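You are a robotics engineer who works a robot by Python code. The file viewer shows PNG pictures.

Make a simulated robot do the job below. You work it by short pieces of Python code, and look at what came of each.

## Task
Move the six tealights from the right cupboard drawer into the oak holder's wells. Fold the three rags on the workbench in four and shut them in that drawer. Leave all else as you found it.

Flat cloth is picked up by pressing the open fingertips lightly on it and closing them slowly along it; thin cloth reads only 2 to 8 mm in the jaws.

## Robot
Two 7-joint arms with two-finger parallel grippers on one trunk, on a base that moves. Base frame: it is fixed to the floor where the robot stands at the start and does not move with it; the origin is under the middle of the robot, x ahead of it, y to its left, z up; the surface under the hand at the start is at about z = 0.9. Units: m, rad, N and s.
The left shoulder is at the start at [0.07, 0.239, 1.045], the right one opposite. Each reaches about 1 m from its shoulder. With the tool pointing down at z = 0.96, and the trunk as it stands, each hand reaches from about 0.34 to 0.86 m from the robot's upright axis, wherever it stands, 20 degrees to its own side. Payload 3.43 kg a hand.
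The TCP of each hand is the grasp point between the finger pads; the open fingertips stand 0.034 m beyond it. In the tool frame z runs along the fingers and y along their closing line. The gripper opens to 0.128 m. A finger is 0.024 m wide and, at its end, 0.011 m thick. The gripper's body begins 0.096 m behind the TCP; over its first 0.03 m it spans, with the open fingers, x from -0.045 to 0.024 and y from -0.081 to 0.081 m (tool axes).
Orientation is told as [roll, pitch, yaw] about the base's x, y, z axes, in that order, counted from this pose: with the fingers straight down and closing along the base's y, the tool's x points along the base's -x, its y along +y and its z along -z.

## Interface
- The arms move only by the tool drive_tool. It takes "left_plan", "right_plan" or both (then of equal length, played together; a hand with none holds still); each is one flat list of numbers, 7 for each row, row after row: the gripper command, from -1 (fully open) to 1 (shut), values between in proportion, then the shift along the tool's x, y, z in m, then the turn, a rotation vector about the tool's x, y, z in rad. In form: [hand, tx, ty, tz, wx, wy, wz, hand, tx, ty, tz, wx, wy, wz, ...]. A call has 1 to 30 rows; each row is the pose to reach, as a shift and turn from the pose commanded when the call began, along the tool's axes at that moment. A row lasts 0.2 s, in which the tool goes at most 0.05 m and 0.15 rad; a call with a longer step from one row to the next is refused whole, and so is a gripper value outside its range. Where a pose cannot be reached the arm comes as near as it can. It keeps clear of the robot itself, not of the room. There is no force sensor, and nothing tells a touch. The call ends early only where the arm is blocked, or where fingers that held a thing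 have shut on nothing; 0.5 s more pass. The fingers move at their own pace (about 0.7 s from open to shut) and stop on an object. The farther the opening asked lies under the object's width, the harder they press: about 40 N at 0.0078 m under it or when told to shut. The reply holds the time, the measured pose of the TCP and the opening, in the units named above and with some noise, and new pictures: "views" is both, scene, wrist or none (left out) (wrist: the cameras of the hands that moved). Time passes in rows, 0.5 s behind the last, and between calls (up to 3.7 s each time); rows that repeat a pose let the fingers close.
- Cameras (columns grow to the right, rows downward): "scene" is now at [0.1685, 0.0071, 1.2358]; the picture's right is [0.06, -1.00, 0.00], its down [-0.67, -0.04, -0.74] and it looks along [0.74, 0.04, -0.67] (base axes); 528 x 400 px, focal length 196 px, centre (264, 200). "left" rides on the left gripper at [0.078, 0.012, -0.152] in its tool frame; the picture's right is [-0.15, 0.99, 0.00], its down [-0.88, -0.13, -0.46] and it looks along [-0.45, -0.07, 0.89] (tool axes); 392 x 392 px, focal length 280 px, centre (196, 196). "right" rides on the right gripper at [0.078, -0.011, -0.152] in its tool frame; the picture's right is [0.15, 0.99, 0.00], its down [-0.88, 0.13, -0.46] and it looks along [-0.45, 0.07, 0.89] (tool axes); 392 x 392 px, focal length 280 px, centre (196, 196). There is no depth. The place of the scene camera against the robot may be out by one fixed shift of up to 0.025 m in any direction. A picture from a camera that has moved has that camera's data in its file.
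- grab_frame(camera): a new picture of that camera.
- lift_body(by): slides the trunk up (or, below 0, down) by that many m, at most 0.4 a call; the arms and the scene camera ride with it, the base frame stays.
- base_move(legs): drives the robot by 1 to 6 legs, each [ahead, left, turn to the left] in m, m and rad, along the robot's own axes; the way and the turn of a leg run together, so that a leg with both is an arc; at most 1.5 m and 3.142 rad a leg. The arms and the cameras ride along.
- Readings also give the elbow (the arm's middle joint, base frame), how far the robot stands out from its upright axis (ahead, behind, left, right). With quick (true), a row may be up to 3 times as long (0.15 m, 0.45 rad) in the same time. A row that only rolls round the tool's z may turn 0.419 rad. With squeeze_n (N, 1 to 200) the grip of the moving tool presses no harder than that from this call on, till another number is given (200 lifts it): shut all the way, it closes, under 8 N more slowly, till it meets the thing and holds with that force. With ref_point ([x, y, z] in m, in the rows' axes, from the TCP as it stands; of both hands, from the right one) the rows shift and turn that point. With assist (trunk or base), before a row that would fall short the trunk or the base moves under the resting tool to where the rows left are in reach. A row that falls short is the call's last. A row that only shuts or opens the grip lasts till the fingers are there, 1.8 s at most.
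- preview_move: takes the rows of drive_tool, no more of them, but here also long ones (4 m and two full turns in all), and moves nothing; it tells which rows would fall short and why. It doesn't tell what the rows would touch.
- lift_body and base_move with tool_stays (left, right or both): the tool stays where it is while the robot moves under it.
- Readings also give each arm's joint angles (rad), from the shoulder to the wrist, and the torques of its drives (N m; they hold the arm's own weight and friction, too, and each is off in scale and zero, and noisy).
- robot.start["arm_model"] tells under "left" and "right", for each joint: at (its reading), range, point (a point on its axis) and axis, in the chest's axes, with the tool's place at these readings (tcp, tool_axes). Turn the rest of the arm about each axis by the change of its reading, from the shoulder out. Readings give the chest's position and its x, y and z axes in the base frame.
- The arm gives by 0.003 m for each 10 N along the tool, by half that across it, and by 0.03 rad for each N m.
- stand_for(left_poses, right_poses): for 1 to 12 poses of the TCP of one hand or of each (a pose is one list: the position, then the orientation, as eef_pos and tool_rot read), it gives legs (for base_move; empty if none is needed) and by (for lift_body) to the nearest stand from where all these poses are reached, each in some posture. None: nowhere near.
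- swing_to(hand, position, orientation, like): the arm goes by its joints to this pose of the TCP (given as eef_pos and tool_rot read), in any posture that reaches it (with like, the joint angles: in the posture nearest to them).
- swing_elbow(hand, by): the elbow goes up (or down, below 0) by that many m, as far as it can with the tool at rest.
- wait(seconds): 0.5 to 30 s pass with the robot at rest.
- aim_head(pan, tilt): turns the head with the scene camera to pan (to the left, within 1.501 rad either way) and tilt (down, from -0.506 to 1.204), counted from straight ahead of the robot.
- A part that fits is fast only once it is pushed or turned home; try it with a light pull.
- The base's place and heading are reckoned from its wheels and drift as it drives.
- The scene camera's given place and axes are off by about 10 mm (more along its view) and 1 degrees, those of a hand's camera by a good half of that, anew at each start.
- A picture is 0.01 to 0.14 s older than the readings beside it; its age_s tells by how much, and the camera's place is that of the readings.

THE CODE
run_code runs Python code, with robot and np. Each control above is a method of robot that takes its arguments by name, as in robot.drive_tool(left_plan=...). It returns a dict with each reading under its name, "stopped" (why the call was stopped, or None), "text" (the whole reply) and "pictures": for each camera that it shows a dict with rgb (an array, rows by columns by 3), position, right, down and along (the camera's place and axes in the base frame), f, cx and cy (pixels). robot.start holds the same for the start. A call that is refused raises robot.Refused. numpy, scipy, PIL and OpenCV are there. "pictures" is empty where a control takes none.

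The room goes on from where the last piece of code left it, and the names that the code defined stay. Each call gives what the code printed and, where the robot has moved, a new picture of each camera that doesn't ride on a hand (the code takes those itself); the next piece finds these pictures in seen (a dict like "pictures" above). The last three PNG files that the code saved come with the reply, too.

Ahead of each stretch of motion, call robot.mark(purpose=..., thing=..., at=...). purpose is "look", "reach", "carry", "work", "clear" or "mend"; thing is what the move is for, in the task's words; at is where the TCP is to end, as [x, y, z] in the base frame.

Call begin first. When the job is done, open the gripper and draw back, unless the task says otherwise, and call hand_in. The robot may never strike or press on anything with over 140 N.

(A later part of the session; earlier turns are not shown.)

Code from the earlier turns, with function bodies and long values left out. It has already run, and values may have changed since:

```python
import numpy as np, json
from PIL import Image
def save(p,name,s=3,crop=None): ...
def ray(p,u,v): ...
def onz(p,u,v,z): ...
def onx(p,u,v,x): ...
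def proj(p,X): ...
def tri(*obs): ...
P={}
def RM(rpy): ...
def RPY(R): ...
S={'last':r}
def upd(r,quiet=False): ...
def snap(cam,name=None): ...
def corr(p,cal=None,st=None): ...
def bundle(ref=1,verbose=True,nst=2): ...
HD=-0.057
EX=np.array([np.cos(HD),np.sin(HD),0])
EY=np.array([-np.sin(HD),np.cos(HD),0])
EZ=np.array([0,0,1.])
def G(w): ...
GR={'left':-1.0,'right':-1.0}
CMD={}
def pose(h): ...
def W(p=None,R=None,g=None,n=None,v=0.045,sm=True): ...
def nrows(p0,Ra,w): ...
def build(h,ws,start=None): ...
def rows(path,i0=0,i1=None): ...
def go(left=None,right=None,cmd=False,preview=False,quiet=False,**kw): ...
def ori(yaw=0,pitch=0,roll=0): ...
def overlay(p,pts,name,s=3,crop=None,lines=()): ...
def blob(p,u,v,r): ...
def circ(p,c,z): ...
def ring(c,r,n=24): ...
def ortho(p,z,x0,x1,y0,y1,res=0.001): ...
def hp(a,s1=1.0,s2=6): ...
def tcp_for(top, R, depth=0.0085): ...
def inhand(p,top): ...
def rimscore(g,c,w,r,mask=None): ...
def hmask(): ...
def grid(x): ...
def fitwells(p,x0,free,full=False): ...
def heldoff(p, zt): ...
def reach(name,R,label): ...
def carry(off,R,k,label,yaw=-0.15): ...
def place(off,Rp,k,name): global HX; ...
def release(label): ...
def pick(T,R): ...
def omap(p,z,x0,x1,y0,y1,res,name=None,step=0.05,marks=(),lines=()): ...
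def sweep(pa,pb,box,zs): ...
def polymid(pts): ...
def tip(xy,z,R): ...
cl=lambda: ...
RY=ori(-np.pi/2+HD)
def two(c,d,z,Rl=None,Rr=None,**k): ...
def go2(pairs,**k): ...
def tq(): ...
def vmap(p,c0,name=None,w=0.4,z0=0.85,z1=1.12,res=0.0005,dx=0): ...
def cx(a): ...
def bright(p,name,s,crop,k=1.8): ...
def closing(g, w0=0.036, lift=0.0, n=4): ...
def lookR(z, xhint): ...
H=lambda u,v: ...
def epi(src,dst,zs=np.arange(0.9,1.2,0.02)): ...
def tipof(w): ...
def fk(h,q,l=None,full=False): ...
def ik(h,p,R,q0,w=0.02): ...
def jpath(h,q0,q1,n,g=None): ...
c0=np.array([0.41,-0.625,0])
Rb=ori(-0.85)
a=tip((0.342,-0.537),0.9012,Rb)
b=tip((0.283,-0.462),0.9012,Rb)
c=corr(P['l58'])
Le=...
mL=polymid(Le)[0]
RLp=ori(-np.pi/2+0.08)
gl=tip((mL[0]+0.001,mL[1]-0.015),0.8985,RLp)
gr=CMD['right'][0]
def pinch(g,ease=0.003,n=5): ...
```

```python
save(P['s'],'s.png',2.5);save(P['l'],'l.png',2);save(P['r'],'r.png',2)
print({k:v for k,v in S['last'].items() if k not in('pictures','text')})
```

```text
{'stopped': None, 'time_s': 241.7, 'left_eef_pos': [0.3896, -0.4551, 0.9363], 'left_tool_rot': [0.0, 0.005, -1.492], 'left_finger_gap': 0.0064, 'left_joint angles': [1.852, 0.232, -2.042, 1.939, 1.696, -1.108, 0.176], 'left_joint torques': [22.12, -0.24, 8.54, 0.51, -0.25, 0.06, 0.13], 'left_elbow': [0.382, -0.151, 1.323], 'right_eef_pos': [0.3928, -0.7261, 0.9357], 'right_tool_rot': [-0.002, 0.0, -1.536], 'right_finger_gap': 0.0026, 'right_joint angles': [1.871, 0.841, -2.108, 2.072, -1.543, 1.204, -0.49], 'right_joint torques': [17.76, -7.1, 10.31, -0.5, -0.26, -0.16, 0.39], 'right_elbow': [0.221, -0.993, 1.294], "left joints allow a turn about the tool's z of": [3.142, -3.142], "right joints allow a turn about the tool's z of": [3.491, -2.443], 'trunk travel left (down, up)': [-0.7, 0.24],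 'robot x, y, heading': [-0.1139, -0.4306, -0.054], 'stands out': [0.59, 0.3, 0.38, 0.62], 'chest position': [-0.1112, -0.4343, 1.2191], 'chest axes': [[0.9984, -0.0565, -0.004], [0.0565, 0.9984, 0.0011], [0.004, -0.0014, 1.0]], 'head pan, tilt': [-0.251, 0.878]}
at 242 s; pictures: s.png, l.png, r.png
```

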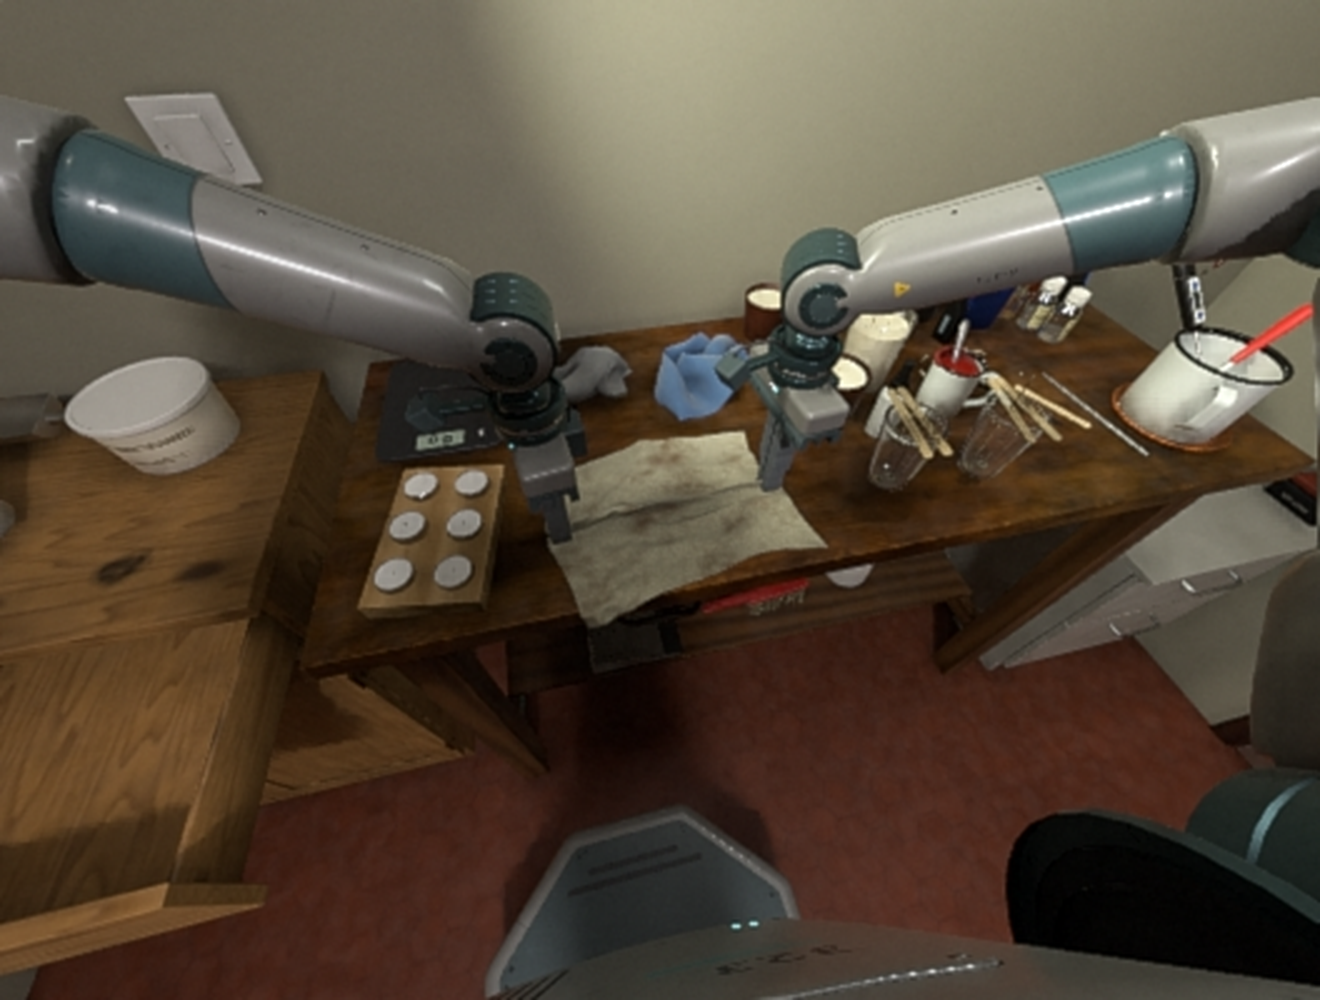

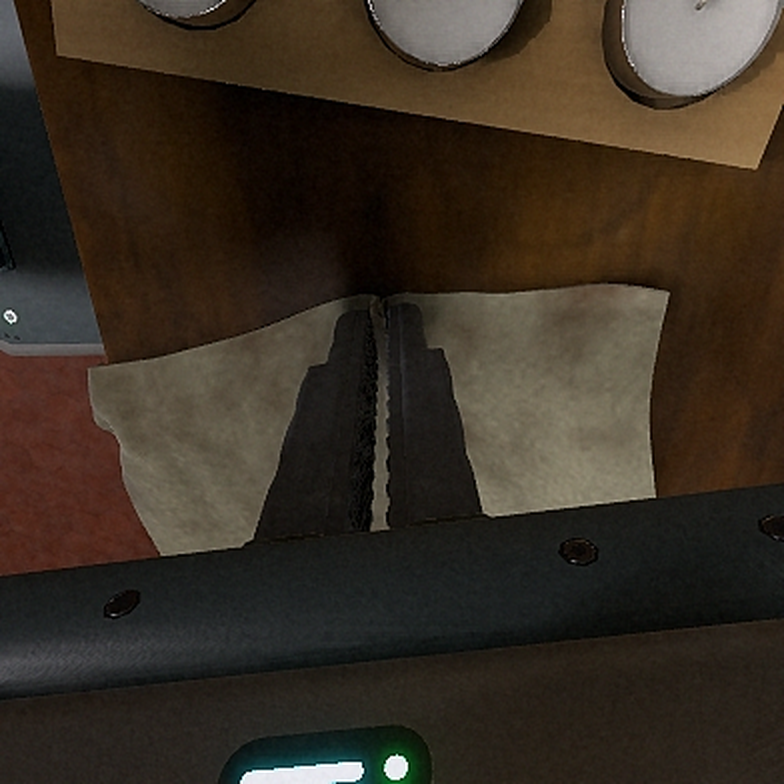

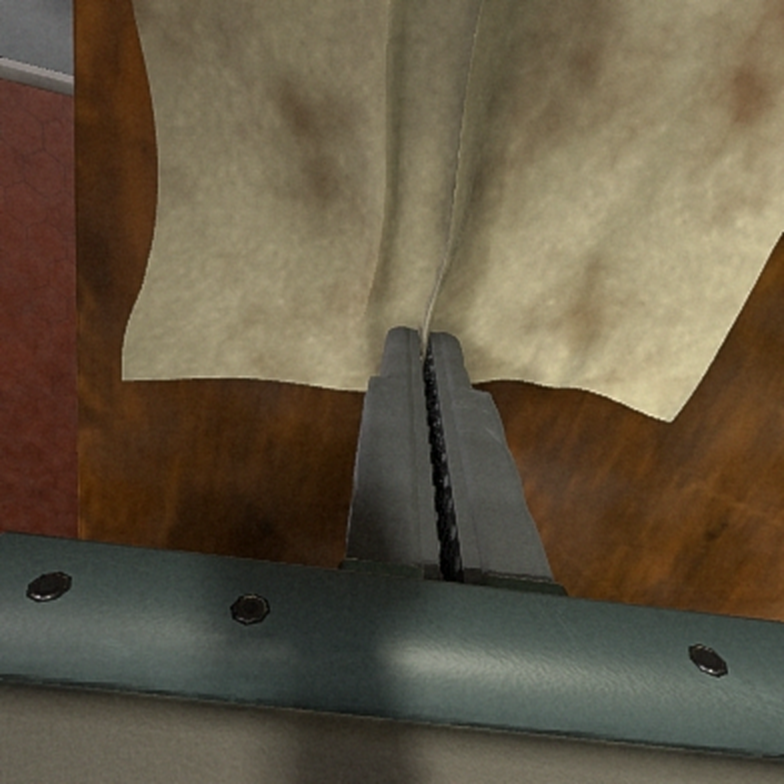

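```python
c0=np.array([0.362,-0.594,0])
robot.mark(purpose='work',thing='cream rag, first fold',at=[0.37,-0.459,1.075])
r=go2([two((0.386,-0.591),.271,0.975,n=3),two(cx(0),.272,1.075,RY,RY,n=5)],cmd=True,views='none')
snap('scene','s60');snap('left','l60');snap('right','r60')
save(P['s60'],'s.png',5,(170,100,370,260));save(P['l60'],'l.png',2);save(P['r60'],'r.png',2)
```

```text
t 244.2 stopped None | base [-0.1138, -0.4306, -0.054] chest z 1.2187
  left [0.3693, -0.4594, 1.0753] [0.002, 0.007, -1.628] gap 0.0026 q [2.047, 0.272, -1.868, 1.967, 1.944, -1.271, -0.005] elb [0.35, -0.134, 1.403]
  right [0.3543, -0.7299, 1.0746] [0.0, -0.003, -1.623] gap 0.0026 q [2.14, 0.913, -2.018, 2.169, -1.285, 1.403, -0.419] elb [0.17, -1.01, 1.361]
at 245 s; pictures: scene, s.png, l.png, r.png
```

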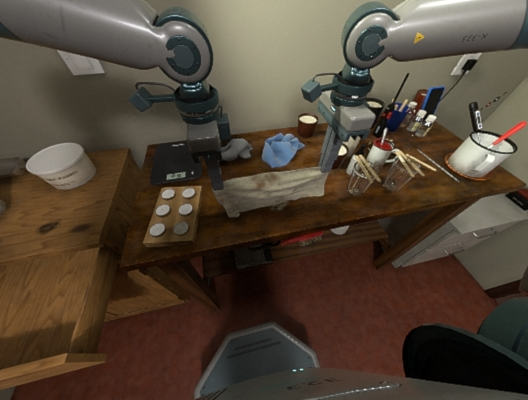

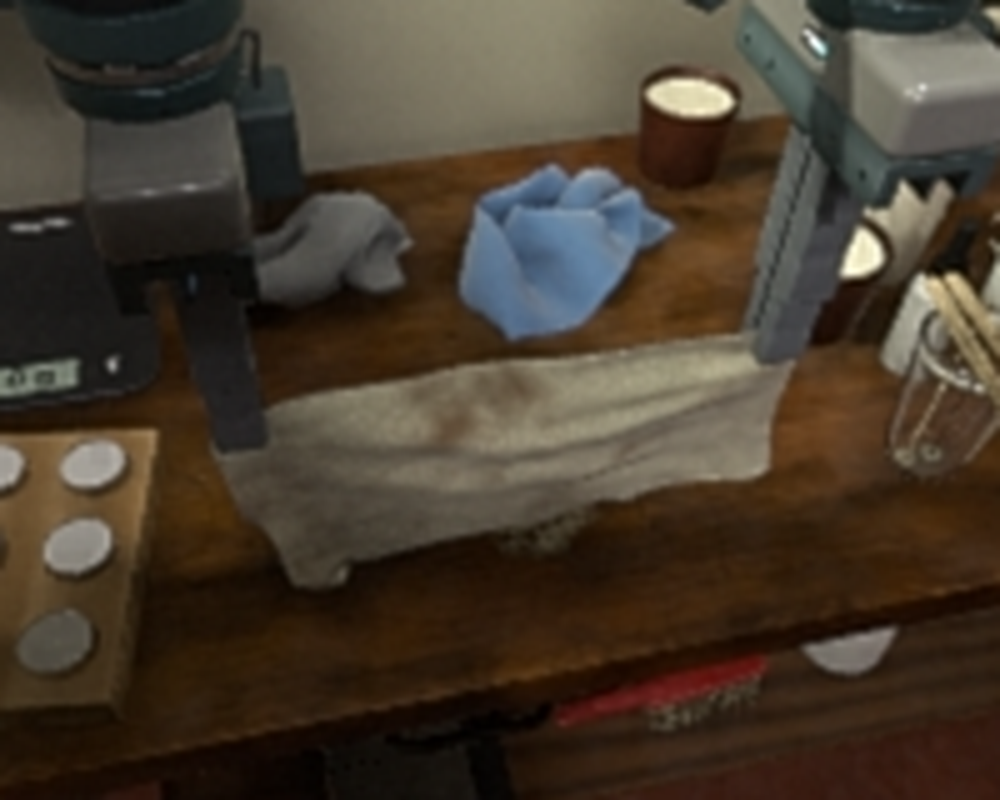

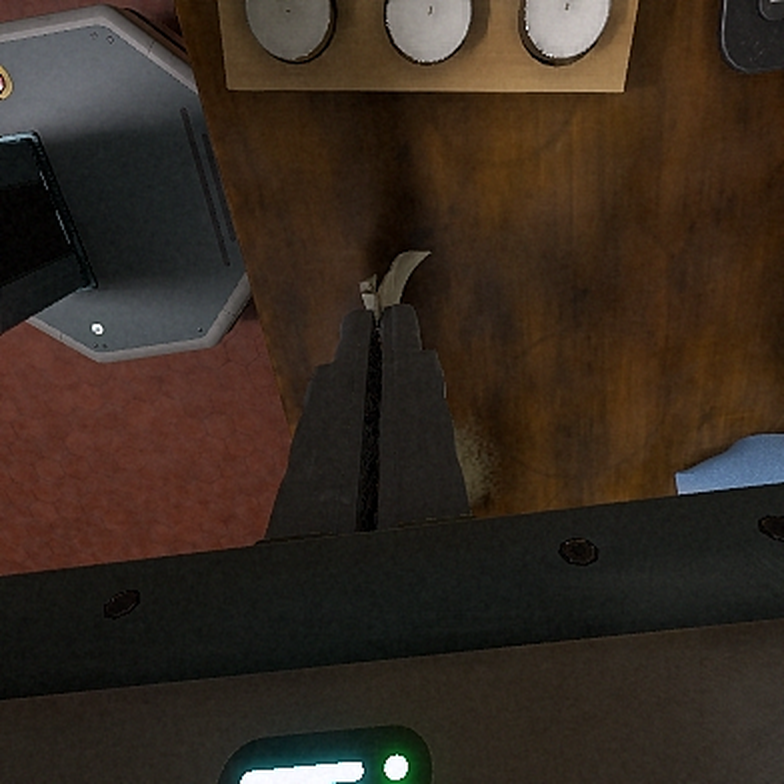

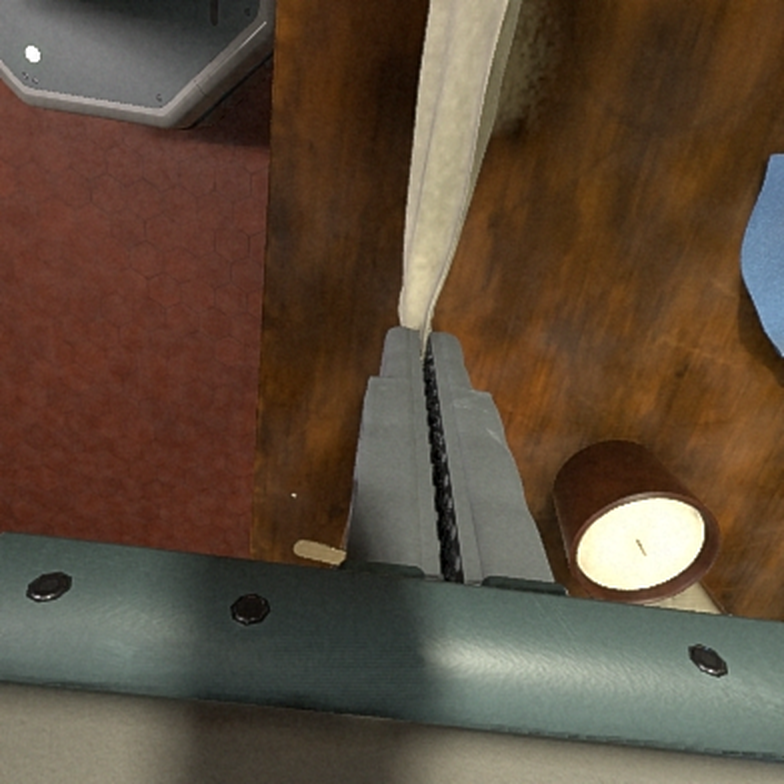

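```python
e=cx(.145)
robot.mark(purpose='work',thing='cream rag, first fold',at=[float(e[0]),float(e[1])+0.136,0.944])
r=go2([two(cx(0.012),.272,1.048,n=2),two(cx(.05),.273,1.025,n=2),two(cx(.125),.273,.962,n=4),two(cx(.145),.273,.943,n=2,sm=False)],cmd=True,views='none',quiet=True)
robot.mark(purpose='clear',thing='cream rag',at=[float(e[0]),float(e[1])+0.136,1.0])
r=go2([two(cx(.145),.273,.943,g=G(0.026),n=1,sm=False),two(cx(.147),.276,1.0,n=2)],cmd=True,views='none')
snap('scene','s61');snap('left','l61');snap('right','r61')
omap(P['s61'],0.90,0.27,0.62,-0.82,-0.38,0.0005,'s.png');save(P['l61'],'l.png',2);save(P['r61'],'r.png',2)
```

```text
t 249.9 stopped None | base [-0.1139, -0.4306, -0.054] chest z 1.219
  left [0.516, -0.4644, 1.0] [0.0, 0.009, -1.63] gap 0.0262 q [1.852, 0.204, -1.95, 1.51, 1.871, -1.286, -0.363] elb [0.382, -0.164, 1.326]
  right [0.5007, -0.741, 0.9998] [0.0, -0.002, -1.623] gap 0.0262 q [1.916, 0.728, -2.046, 1.698, -1.346, 1.306, -0.695] elb [0.249, -0.957, 1.32]
at 250 s; pictures: scene, s.png, l.png, r.png
```

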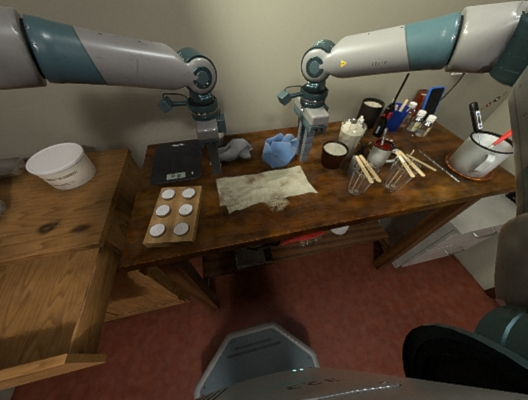

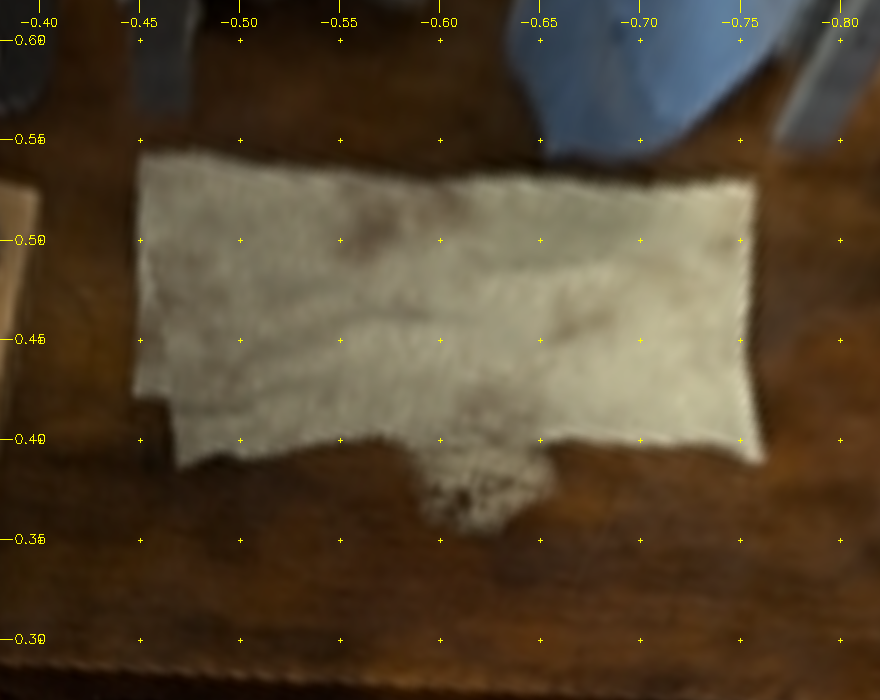

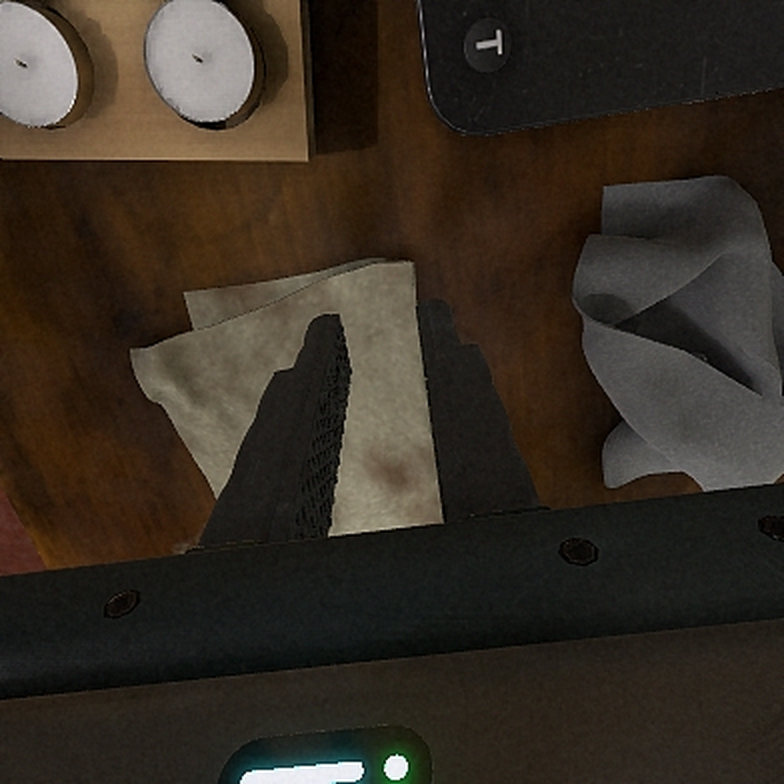

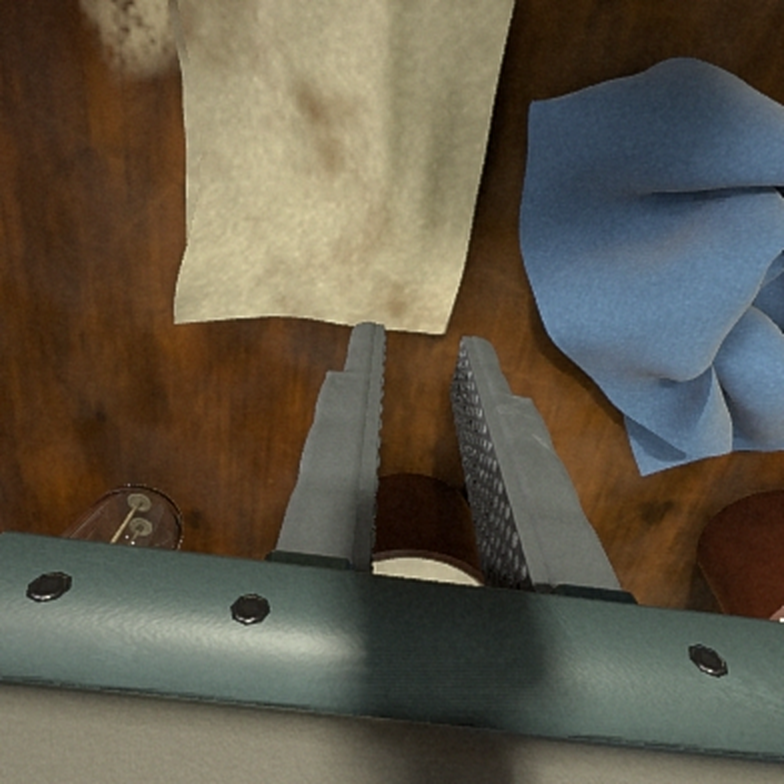

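```python
cl,cr=corr(P['l61']),corr(P['r61'])
A=onz(cl,414/2,262/2,0.902);B=onz(cl,185/2,292/2,0.90);C=onz(cl,131/2,349/2,0.902)
D=onz(cr,445/2,333/2,0.902);E=onz(cr,175/2,323/2,0.902)
for n_,v in zip('ABCDE',(A,B,C,D,E)):print(n_,v.round(4))
print(np.linalg.norm(A-D),np.linalg.norm(A-B),np.linalg.norm(A-C),np.linalg.norm(D-E),np.arctan2(*(A-D)[:2][::-1])-np.pi/2)
print((A+D)/2,((B+C)/2+E)/2)
```

```text
A [ 0.5313 -0.4549  0.902 ]
B [ 0.4241 -0.4473  0.9   ]
C [ 0.3888 -0.4684  0.902 ]
D [ 0.5176 -0.7521  0.902 ]
E [ 0.3908 -0.7591  0.902 ]
0.29742588154870925 0.1075625577202342 0.143131092249557 0.12701436322999227 -0.04615832244119322
[ 0.5245 -0.6035  0.902 ] [ 0.3986 -0.6085  0.9015]
at 250 s; pictures: none, as the robot has not moved
```

```python
R2=ori(-0.048)
g2=tip((0.468,-0.606),0.8987,R2)
L=[W((0.50,-0.50,1.02),ori(-1.15),g=G(0.04)),W(g2+[0,0,0.05],R2,g=G(0.07)),W(g2+[0,0,0.008],R2,n=2),W(g2,R2,n=1,sm=False)]
Rr=[W((0.53,-0.77,1.07),RY,n=2),W((0.57,-0.80,1.10),RY,g=G(0.04),n=2)]
r=go(left=L,right=Rr,cmd=True,preview=True)
if 'every row' in r['text']:
    robot.mark(purpose='reach',thing='cream rag, middle of the strip',at=g2.round(4).tolist())
    go(left=L,right=Rr,cmd=True,views='none')
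    snap('left','l62');snap('right','r62')
    robot.mark(purpose='work',thing='cream rag, second fold',at=g2.round(4).tolist())
    go(left=pinch(g2,0.002,7),cmd=True,views='none')
    snap('scene','s63');snap('left','l63');snap('right','r63')
    omap(P['s63'],0.90,0.27,0.62,-0.82,-0.38,0.0005,'s.png');save(P['l63'],'l.png',2);save(P['r63'],'r.png',2)
```

```text
rows 15 every row is in reach
t 254.1 stopped None | base [-0.1139, -0.4305, -0.054] chest z 1.2194
  left [0.4675, -0.6055, 0.936] [0.0, -0.004, -0.045] gap 0.0704 q [1.854, -0.152, -2.129, 1.346, 2.023, -1.079, 1.314] elb [0.369, -0.313, 1.32]
  right [0.5701, -0.7993, 1.1001] [0.0, 0.002, -1.623] gap 0.0397 q [1.986, 0.667, -1.997, 1.318, -1.22, 1.501, -1.005] elb [0.256, -0.936, 1.351]
t 262.1 stopped None | base [-0.1139, -0.4306, -0.054] chest z 1.2194
  left [0.4672, -0.6063, 0.9361] [-0.002, -0.003, -0.047] gap 0.0048 q [1.854, -0.152, -2.128, 1.349, 2.019, -1.077, 1.316] elb [0.369, -0.312, 1.32]
  right [0.5702, -0.7994, 1.1001] [0.0, 0.002, -1.623] gap 0.0397 q [1.986, 0.667, -1.997, 1.318, -1.22, 1.503, -1.005] elb [0.256, -0.936, 1.351]
at 262 s; pictures: scene, s.png, l.png, r.png
```

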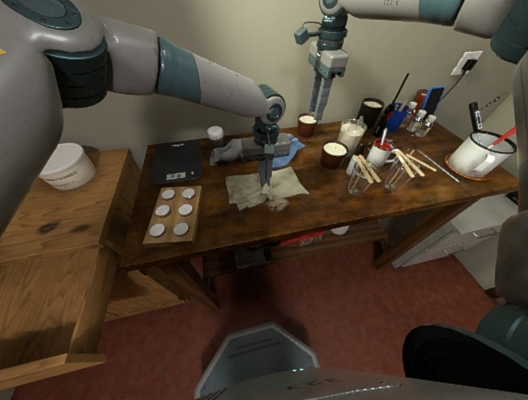

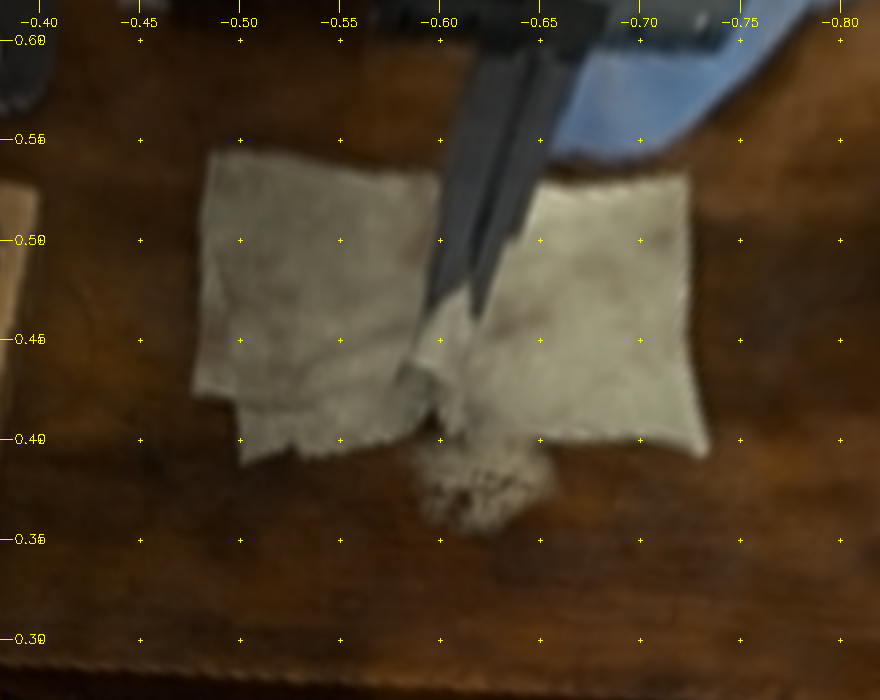

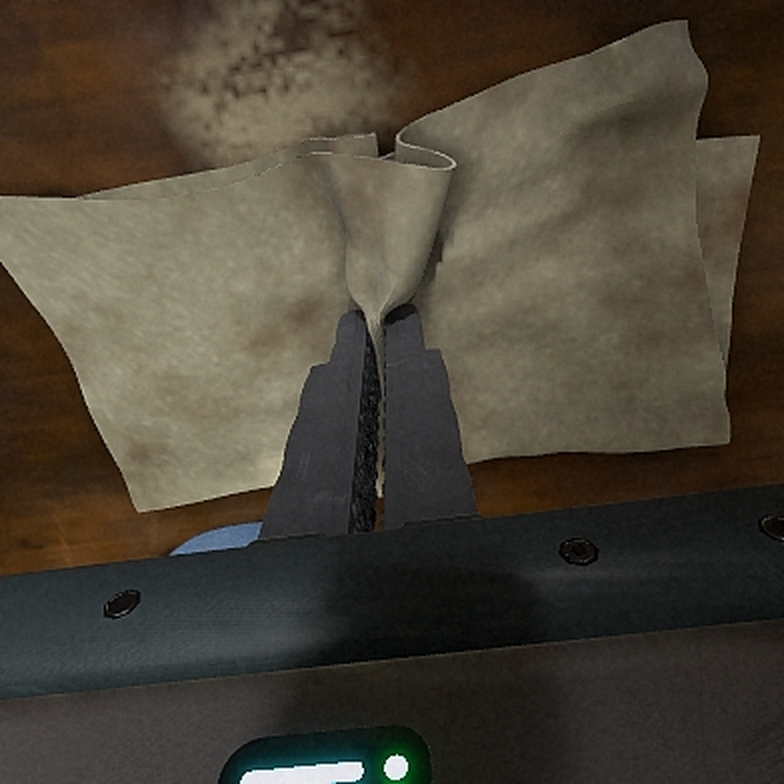

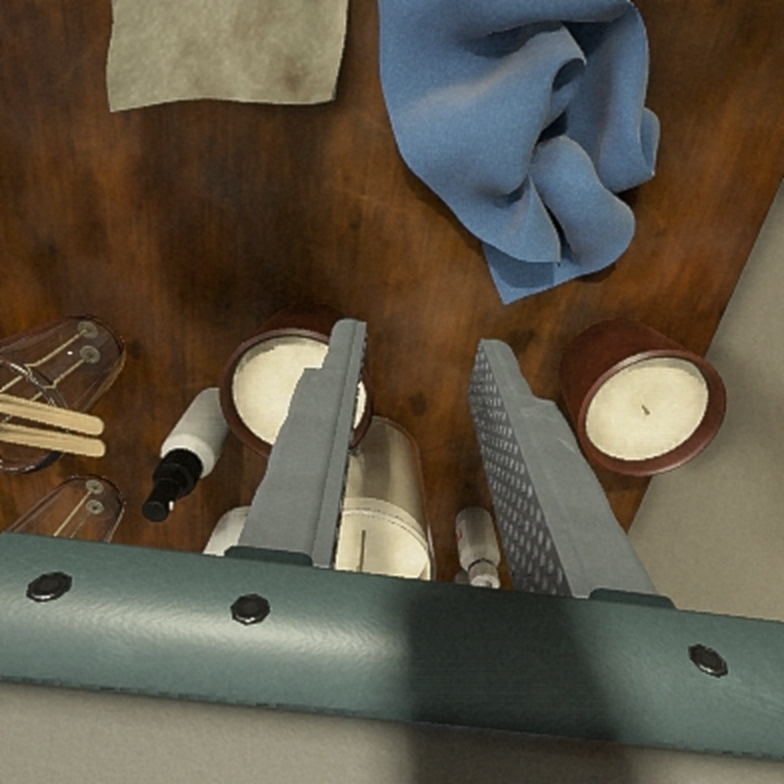

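```python
robot.mark(purpose='work',thing='cream rag, second fold',at=[0.468,-0.606,0.965])
go(left=[W(g2+[0,0,0.03],n=3)],cmd=True,views='none')
snap('scene','s64');snap('left','l64')
save(P['s64'],'s.png',6,(200,140,340,240));save(P['l64'],'l.png',2)
```

```text
t 263.3 stopped None | base [-0.1139, -0.4305, -0.054] chest z 1.2194
  left [0.4676, -0.6062, 0.9625] [0.003, -0.002, -0.047] gap 0.0045 q [1.897, -0.147, -2.112, 1.351, 2.058, -1.108, 1.3] elb [0.365, -0.31, 1.338]
  right [0.5705, -0.7997, 1.0999] [0.0, 0.002, -1.623] gap 0.0397 q [1.988, 0.668, -1.997, 1.319, -1.22, 1.503, -1.005] elb [0.256, -0.936, 1.351]
at 263 s; pictures: scene, s.png, l.png
```

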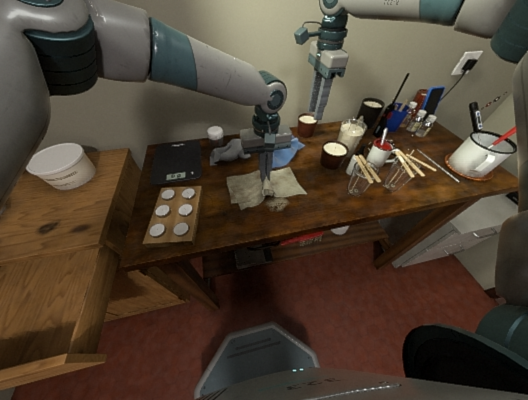

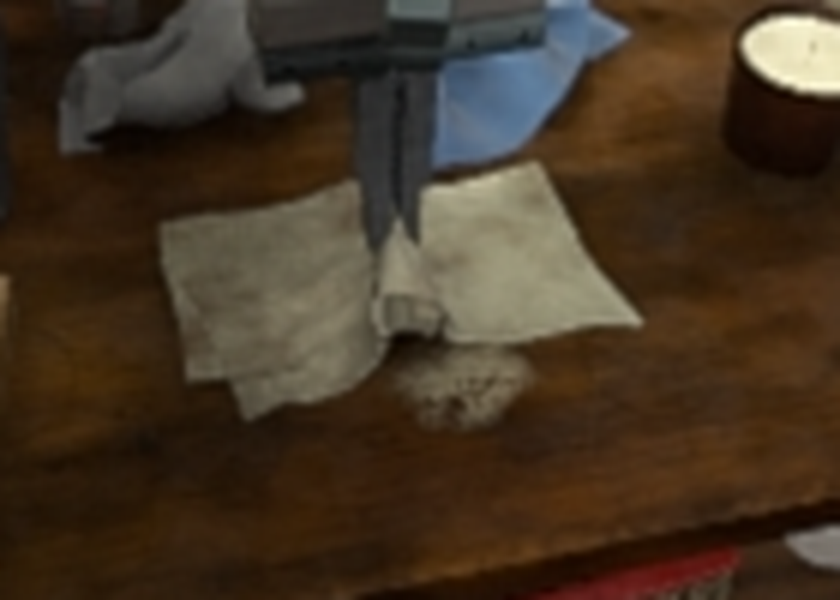

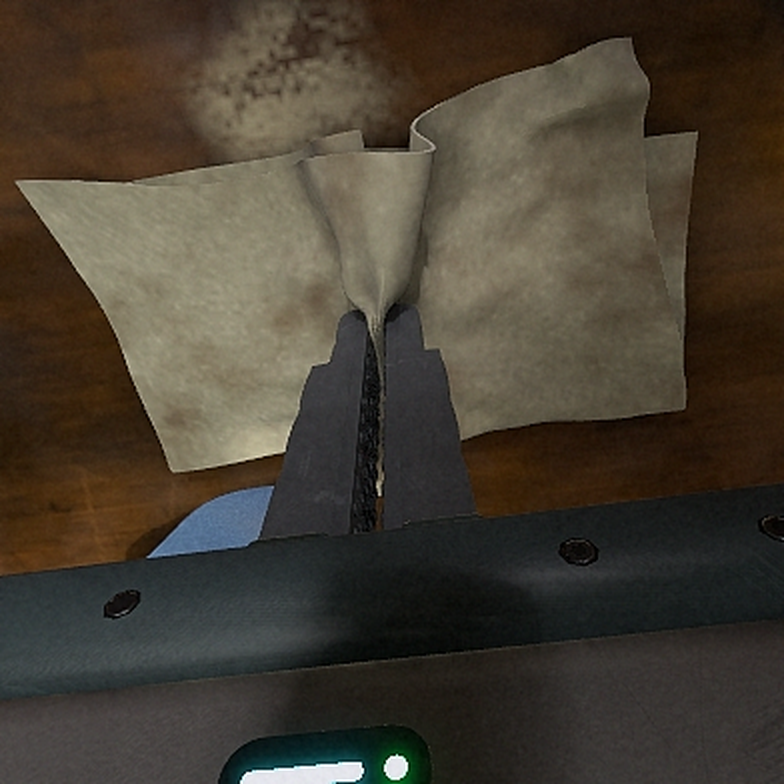

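```python
robot.mark(purpose='work',thing='cream rag, second fold',at=[0.44,-0.57,1.12])
go(left=[W((0.467,-0.606,1.05),n=3),W((0.44,-0.57,1.12),ori(HD),n=3)],cmd=True,views='none')
snap('scene','s65');snap('left','l65')
save(P['s65'],'s.png',6,(190,110,330,240));save(P['l65'],'l.png',2)
```

```text
t 265.1 stopped None | base [-0.1139, -0.4305, -0.054] chest z 1.2188
  left [0.4393, -0.5706, 1.1195] [0.003, 0.003, -0.056] gap 0.0045 q [2.126, -0.014, -1.958, 1.478, 2.185, -1.292, 1.29] elb [0.335, -0.255, 1.434]
  right [0.5705, -0.7996, 1.0998] [0.0, 0.002, -1.623] gap 0.0397 q [1.986, 0.667, -1.995, 1.318, -1.22, 1.503, -1.007] elb [0.256, -0.936, 1.35]
at 266 s; pictures: scene, s.png, l.png
```

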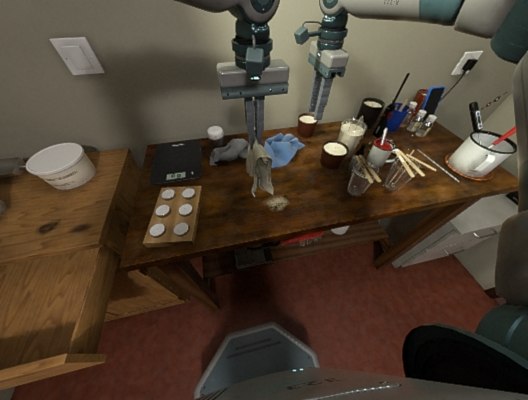

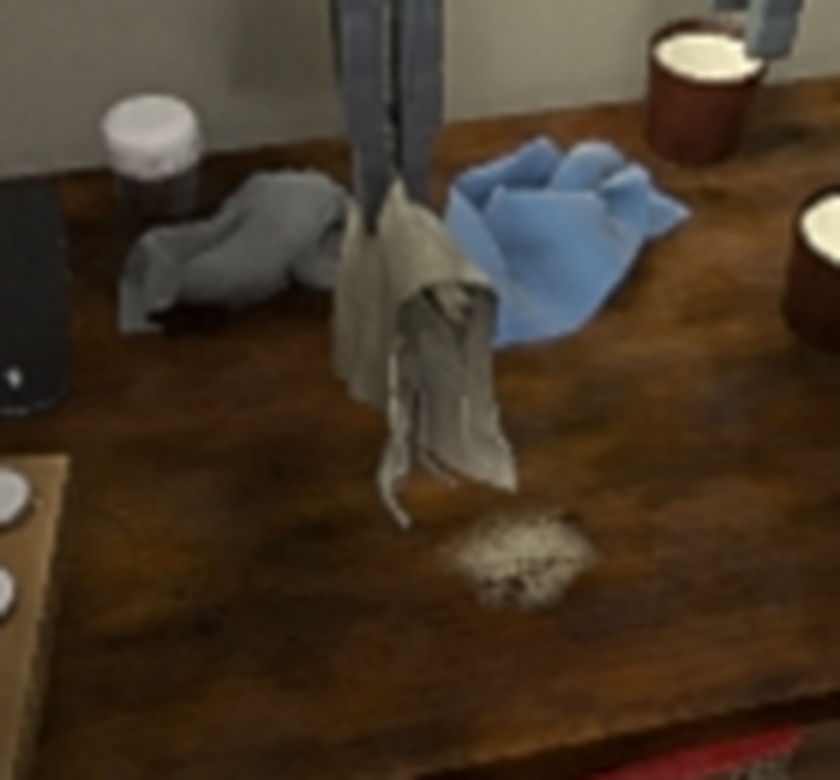

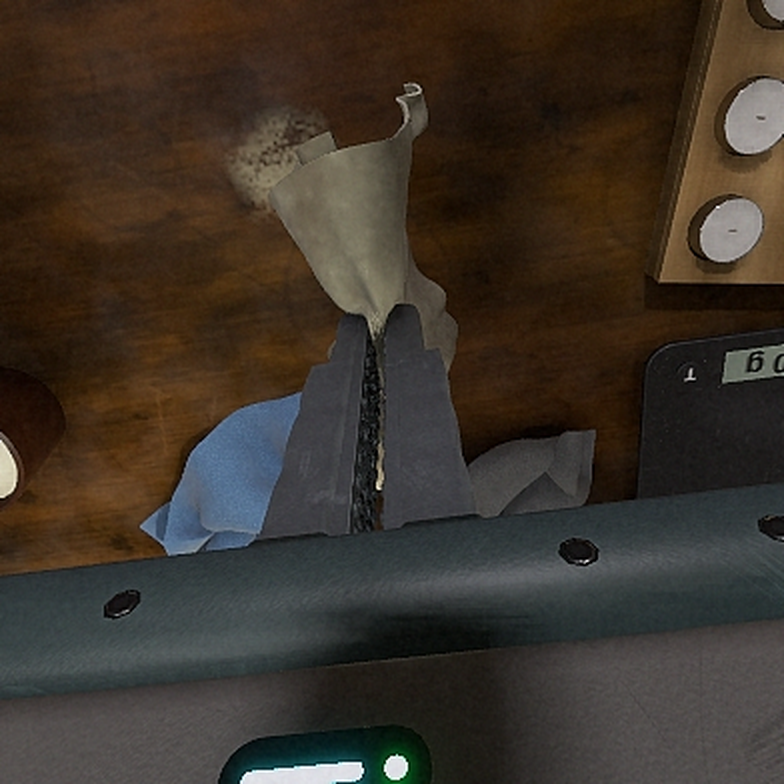

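```python
RH=ori(HD)
ZD=0.7508
def dpt(x,dy): # point in drawer: x along room from knob line, dy from centre line
    k=np.array([0.3956,0.0994,0]);return (k+EX*(x-0.3956)+EY*dy)[:2]
p_in=tip(dpt(0.275,0.132),ZD+0.15,RH)
L=[W((0.35,-0.30,1.12),RH),W((0.295,-0.02,1.09)),W(p_in+[0,-0.03,0.075]),W(p_in,n=3,sm=False)]
Rt=ori(HD,0,0.55)
lay=[W(tip(dpt(0.275,0.125),ZD+0.115,ori(HD,0,0.1)),ori(HD,0,0.1),n=2),W(tip(dpt(0.275,0.095),ZD+0.09,ori(HD,0,0.25)),ori(HD,0,0.25),n=2),W(tip(dpt(0.275,0.03),ZD+0.035,Rt),Rt,n=4),W(tip(dpt(0.275,0.008),ZD+0.02,Rt),Rt,n=2,sm=False)]
r=go(left=L+lay,cmd=True,preview=True)
if 'every row' in r['text']:
    robot.mark(purpose='carry',thing='cream rag, to the drawer',at=lay[-1]['p'].round(4).tolist())
    go(left=L,cmd=True,views='none')
    snap('scene','s66');snap('left','l66')
    box=[np.r_[dpt(x,y),ZD] for x,y in((0.17,-0.171),(0.17,0.171),(0.40,0.171),(0.40,-0.171),(0.17,-0.171))]
    overlay(P['l66'],[np.r_[dpt(0.275,0.132),ZD]],'l.png',2,lines=[box])
```

```text
rows 33 every row is in reach
t 273.7 stopped None | base [-0.1139, -0.4305, -0.054] chest z 1.2188
  left [0.2821, 0.2381, 0.9377] [0.003, 0.002, -0.058] gap 0.0045 q [2.192, 1.81, -2.15, 1.785, 1.438, -1.627, 0.012] elb [-0.059, 0.227, 1.161]
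  right [0.5705, -0.7972, 1.1005] [0.0, 0.0, -1.623] gap 0.0397 q [1.983, 0.665, -1.995, 1.309, -1.22, 1.503, -1.012] elb [0.257, -0.935, 1.349]
at 274 s; pictures: scene, l.png
```

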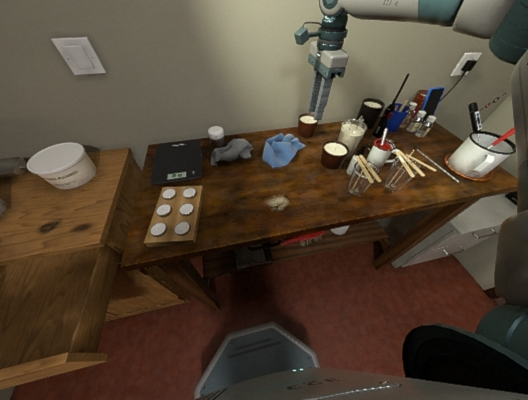

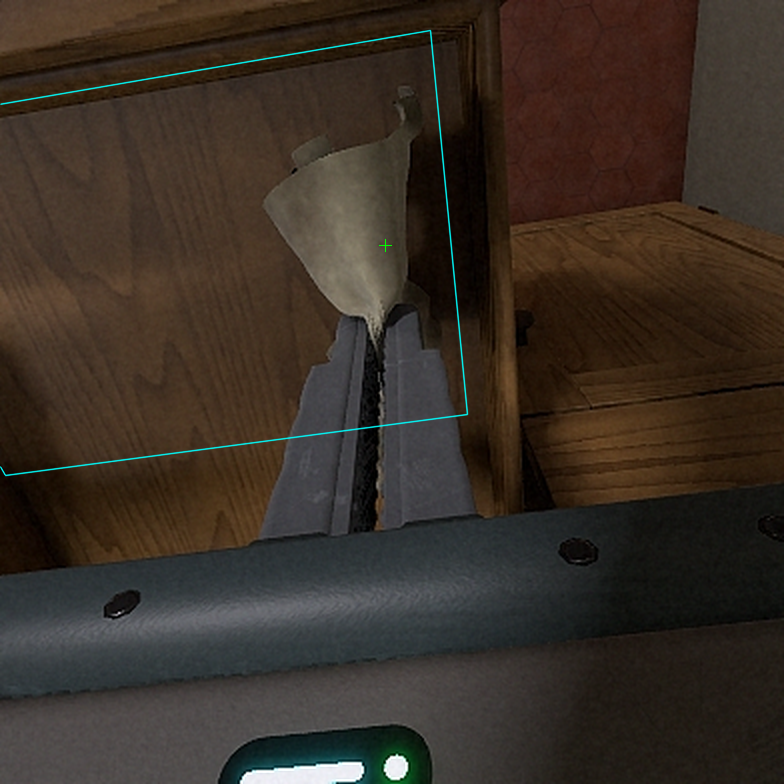

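```python
def TP(x,dy,h,roll,**k):
    R=ori(HD,0,roll);return W(tip(dpt(x,dy),ZD+h,R),R,**k)
X=0.28
lay=[TP(X,0.128,0.122,0.08,n=2),TP(X,0.10,0.095,0.25,n=2),TP(X,0.03,0.036,0.55,n=5),TP(X,0.006,0.02,0.55,n=2,sm=False)]
go(left=lay,cmd=True,views='none',quiet=True)
snap('left','l67')
off=[TP(X,0.006,0.02,0.55,g=G(0.022),n=1,sm=False),TP(X,-0.035,0.03,0.55,n=3),TP(X,-0.03,0.10,0.4,n=2),TP(X,0.0,0.17,0.15,n=2)]
robot.mark(purpose='clear',thing='cream rag',at=off[-1]['p'].round(4).tolist())
go(left=off,cmd=True,views='none')
snap('left','l68');snap('scene','s68')
save(P['l67'],'l0.png',2);save(P['l68'],'l.png',2)
omap(P['l68'],ZD+0.004,0.14,0.42,-0.08,0.30,0.0005,'m.png')
```

```text
t 280.8 stopped None | base [-0.1139, -0.4306, -0.054] chest z 1.2188
  left [0.2791, 0.101, 0.957] [0.152, 0.0, -0.059] gap 0.0224 q [1.719, 1.676, -1.792, 2.231, 1.382, -1.6, 0.559] elb [-0.02, 0.232, 1.21]
  right [0.5702, -0.7971, 1.1007] [0.0, 0.0, -1.623] gap 0.0397 q [1.981, 0.667, -1.991, 1.311, -1.222, 1.504, -1.011] elb [0.257, -0.935, 1.349]
at 281 s; pictures: scene, l0.png, l.png, m.png
```

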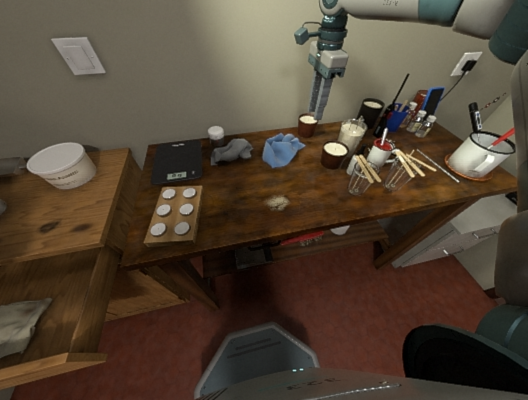

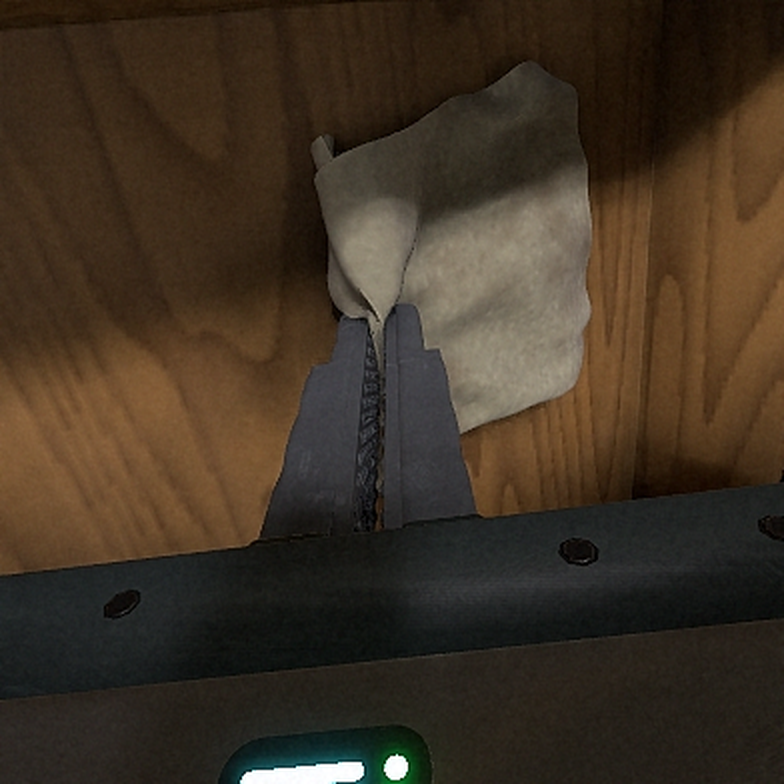

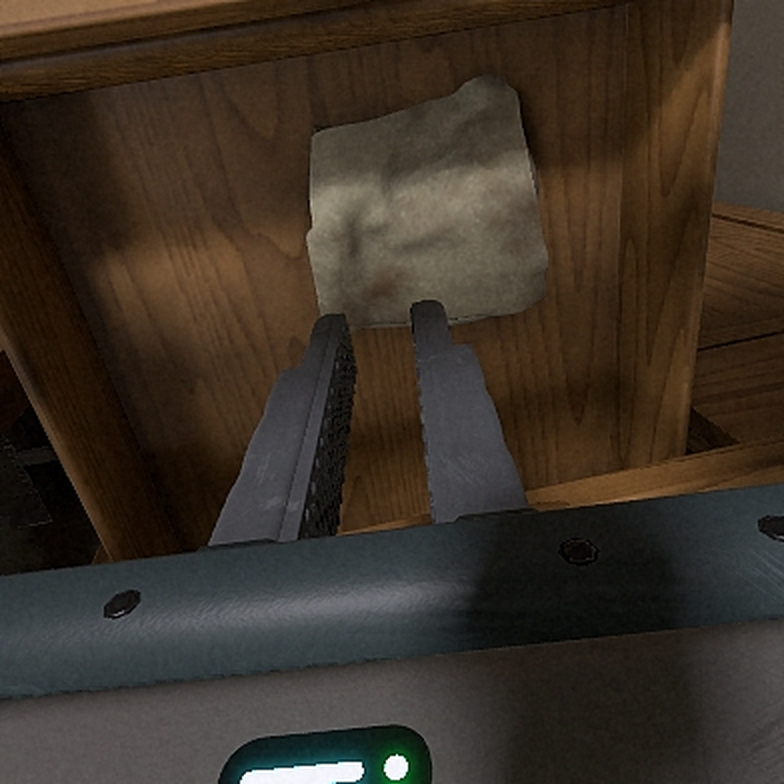

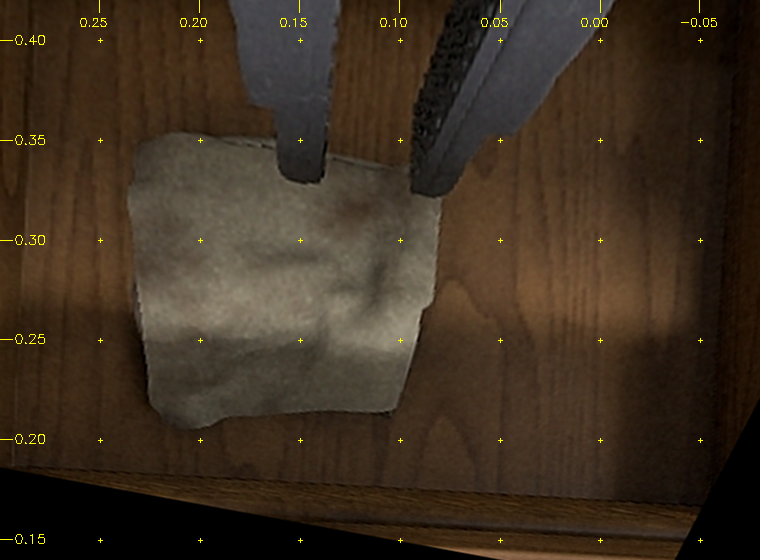

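```python
bright(P['l68'],'a.png',6,(140,25,290,180),1.8)
snap('right','r68')
a=bright(P['r68'],None,4,(170,0,350,170),1.5);b=bright(P['r61'],None,3,(245,15,392,245),1.5)
H=max(a.shape[0],b.shape[0]);im=np.zeros((H,a.shape[1]+b.shape[1],3),np.uint8);im[:a.shape[0],:a.shape[1]]=a;im[:b.shape[0],a.shape[1]:]=b
Image.fromarray(im).save('b.png')
bright(P['s68'],'c.png',9,(200,115,320,180),1.5);print()
```

```text
at 281 s; pictures: a.png, b.png, c.png
```

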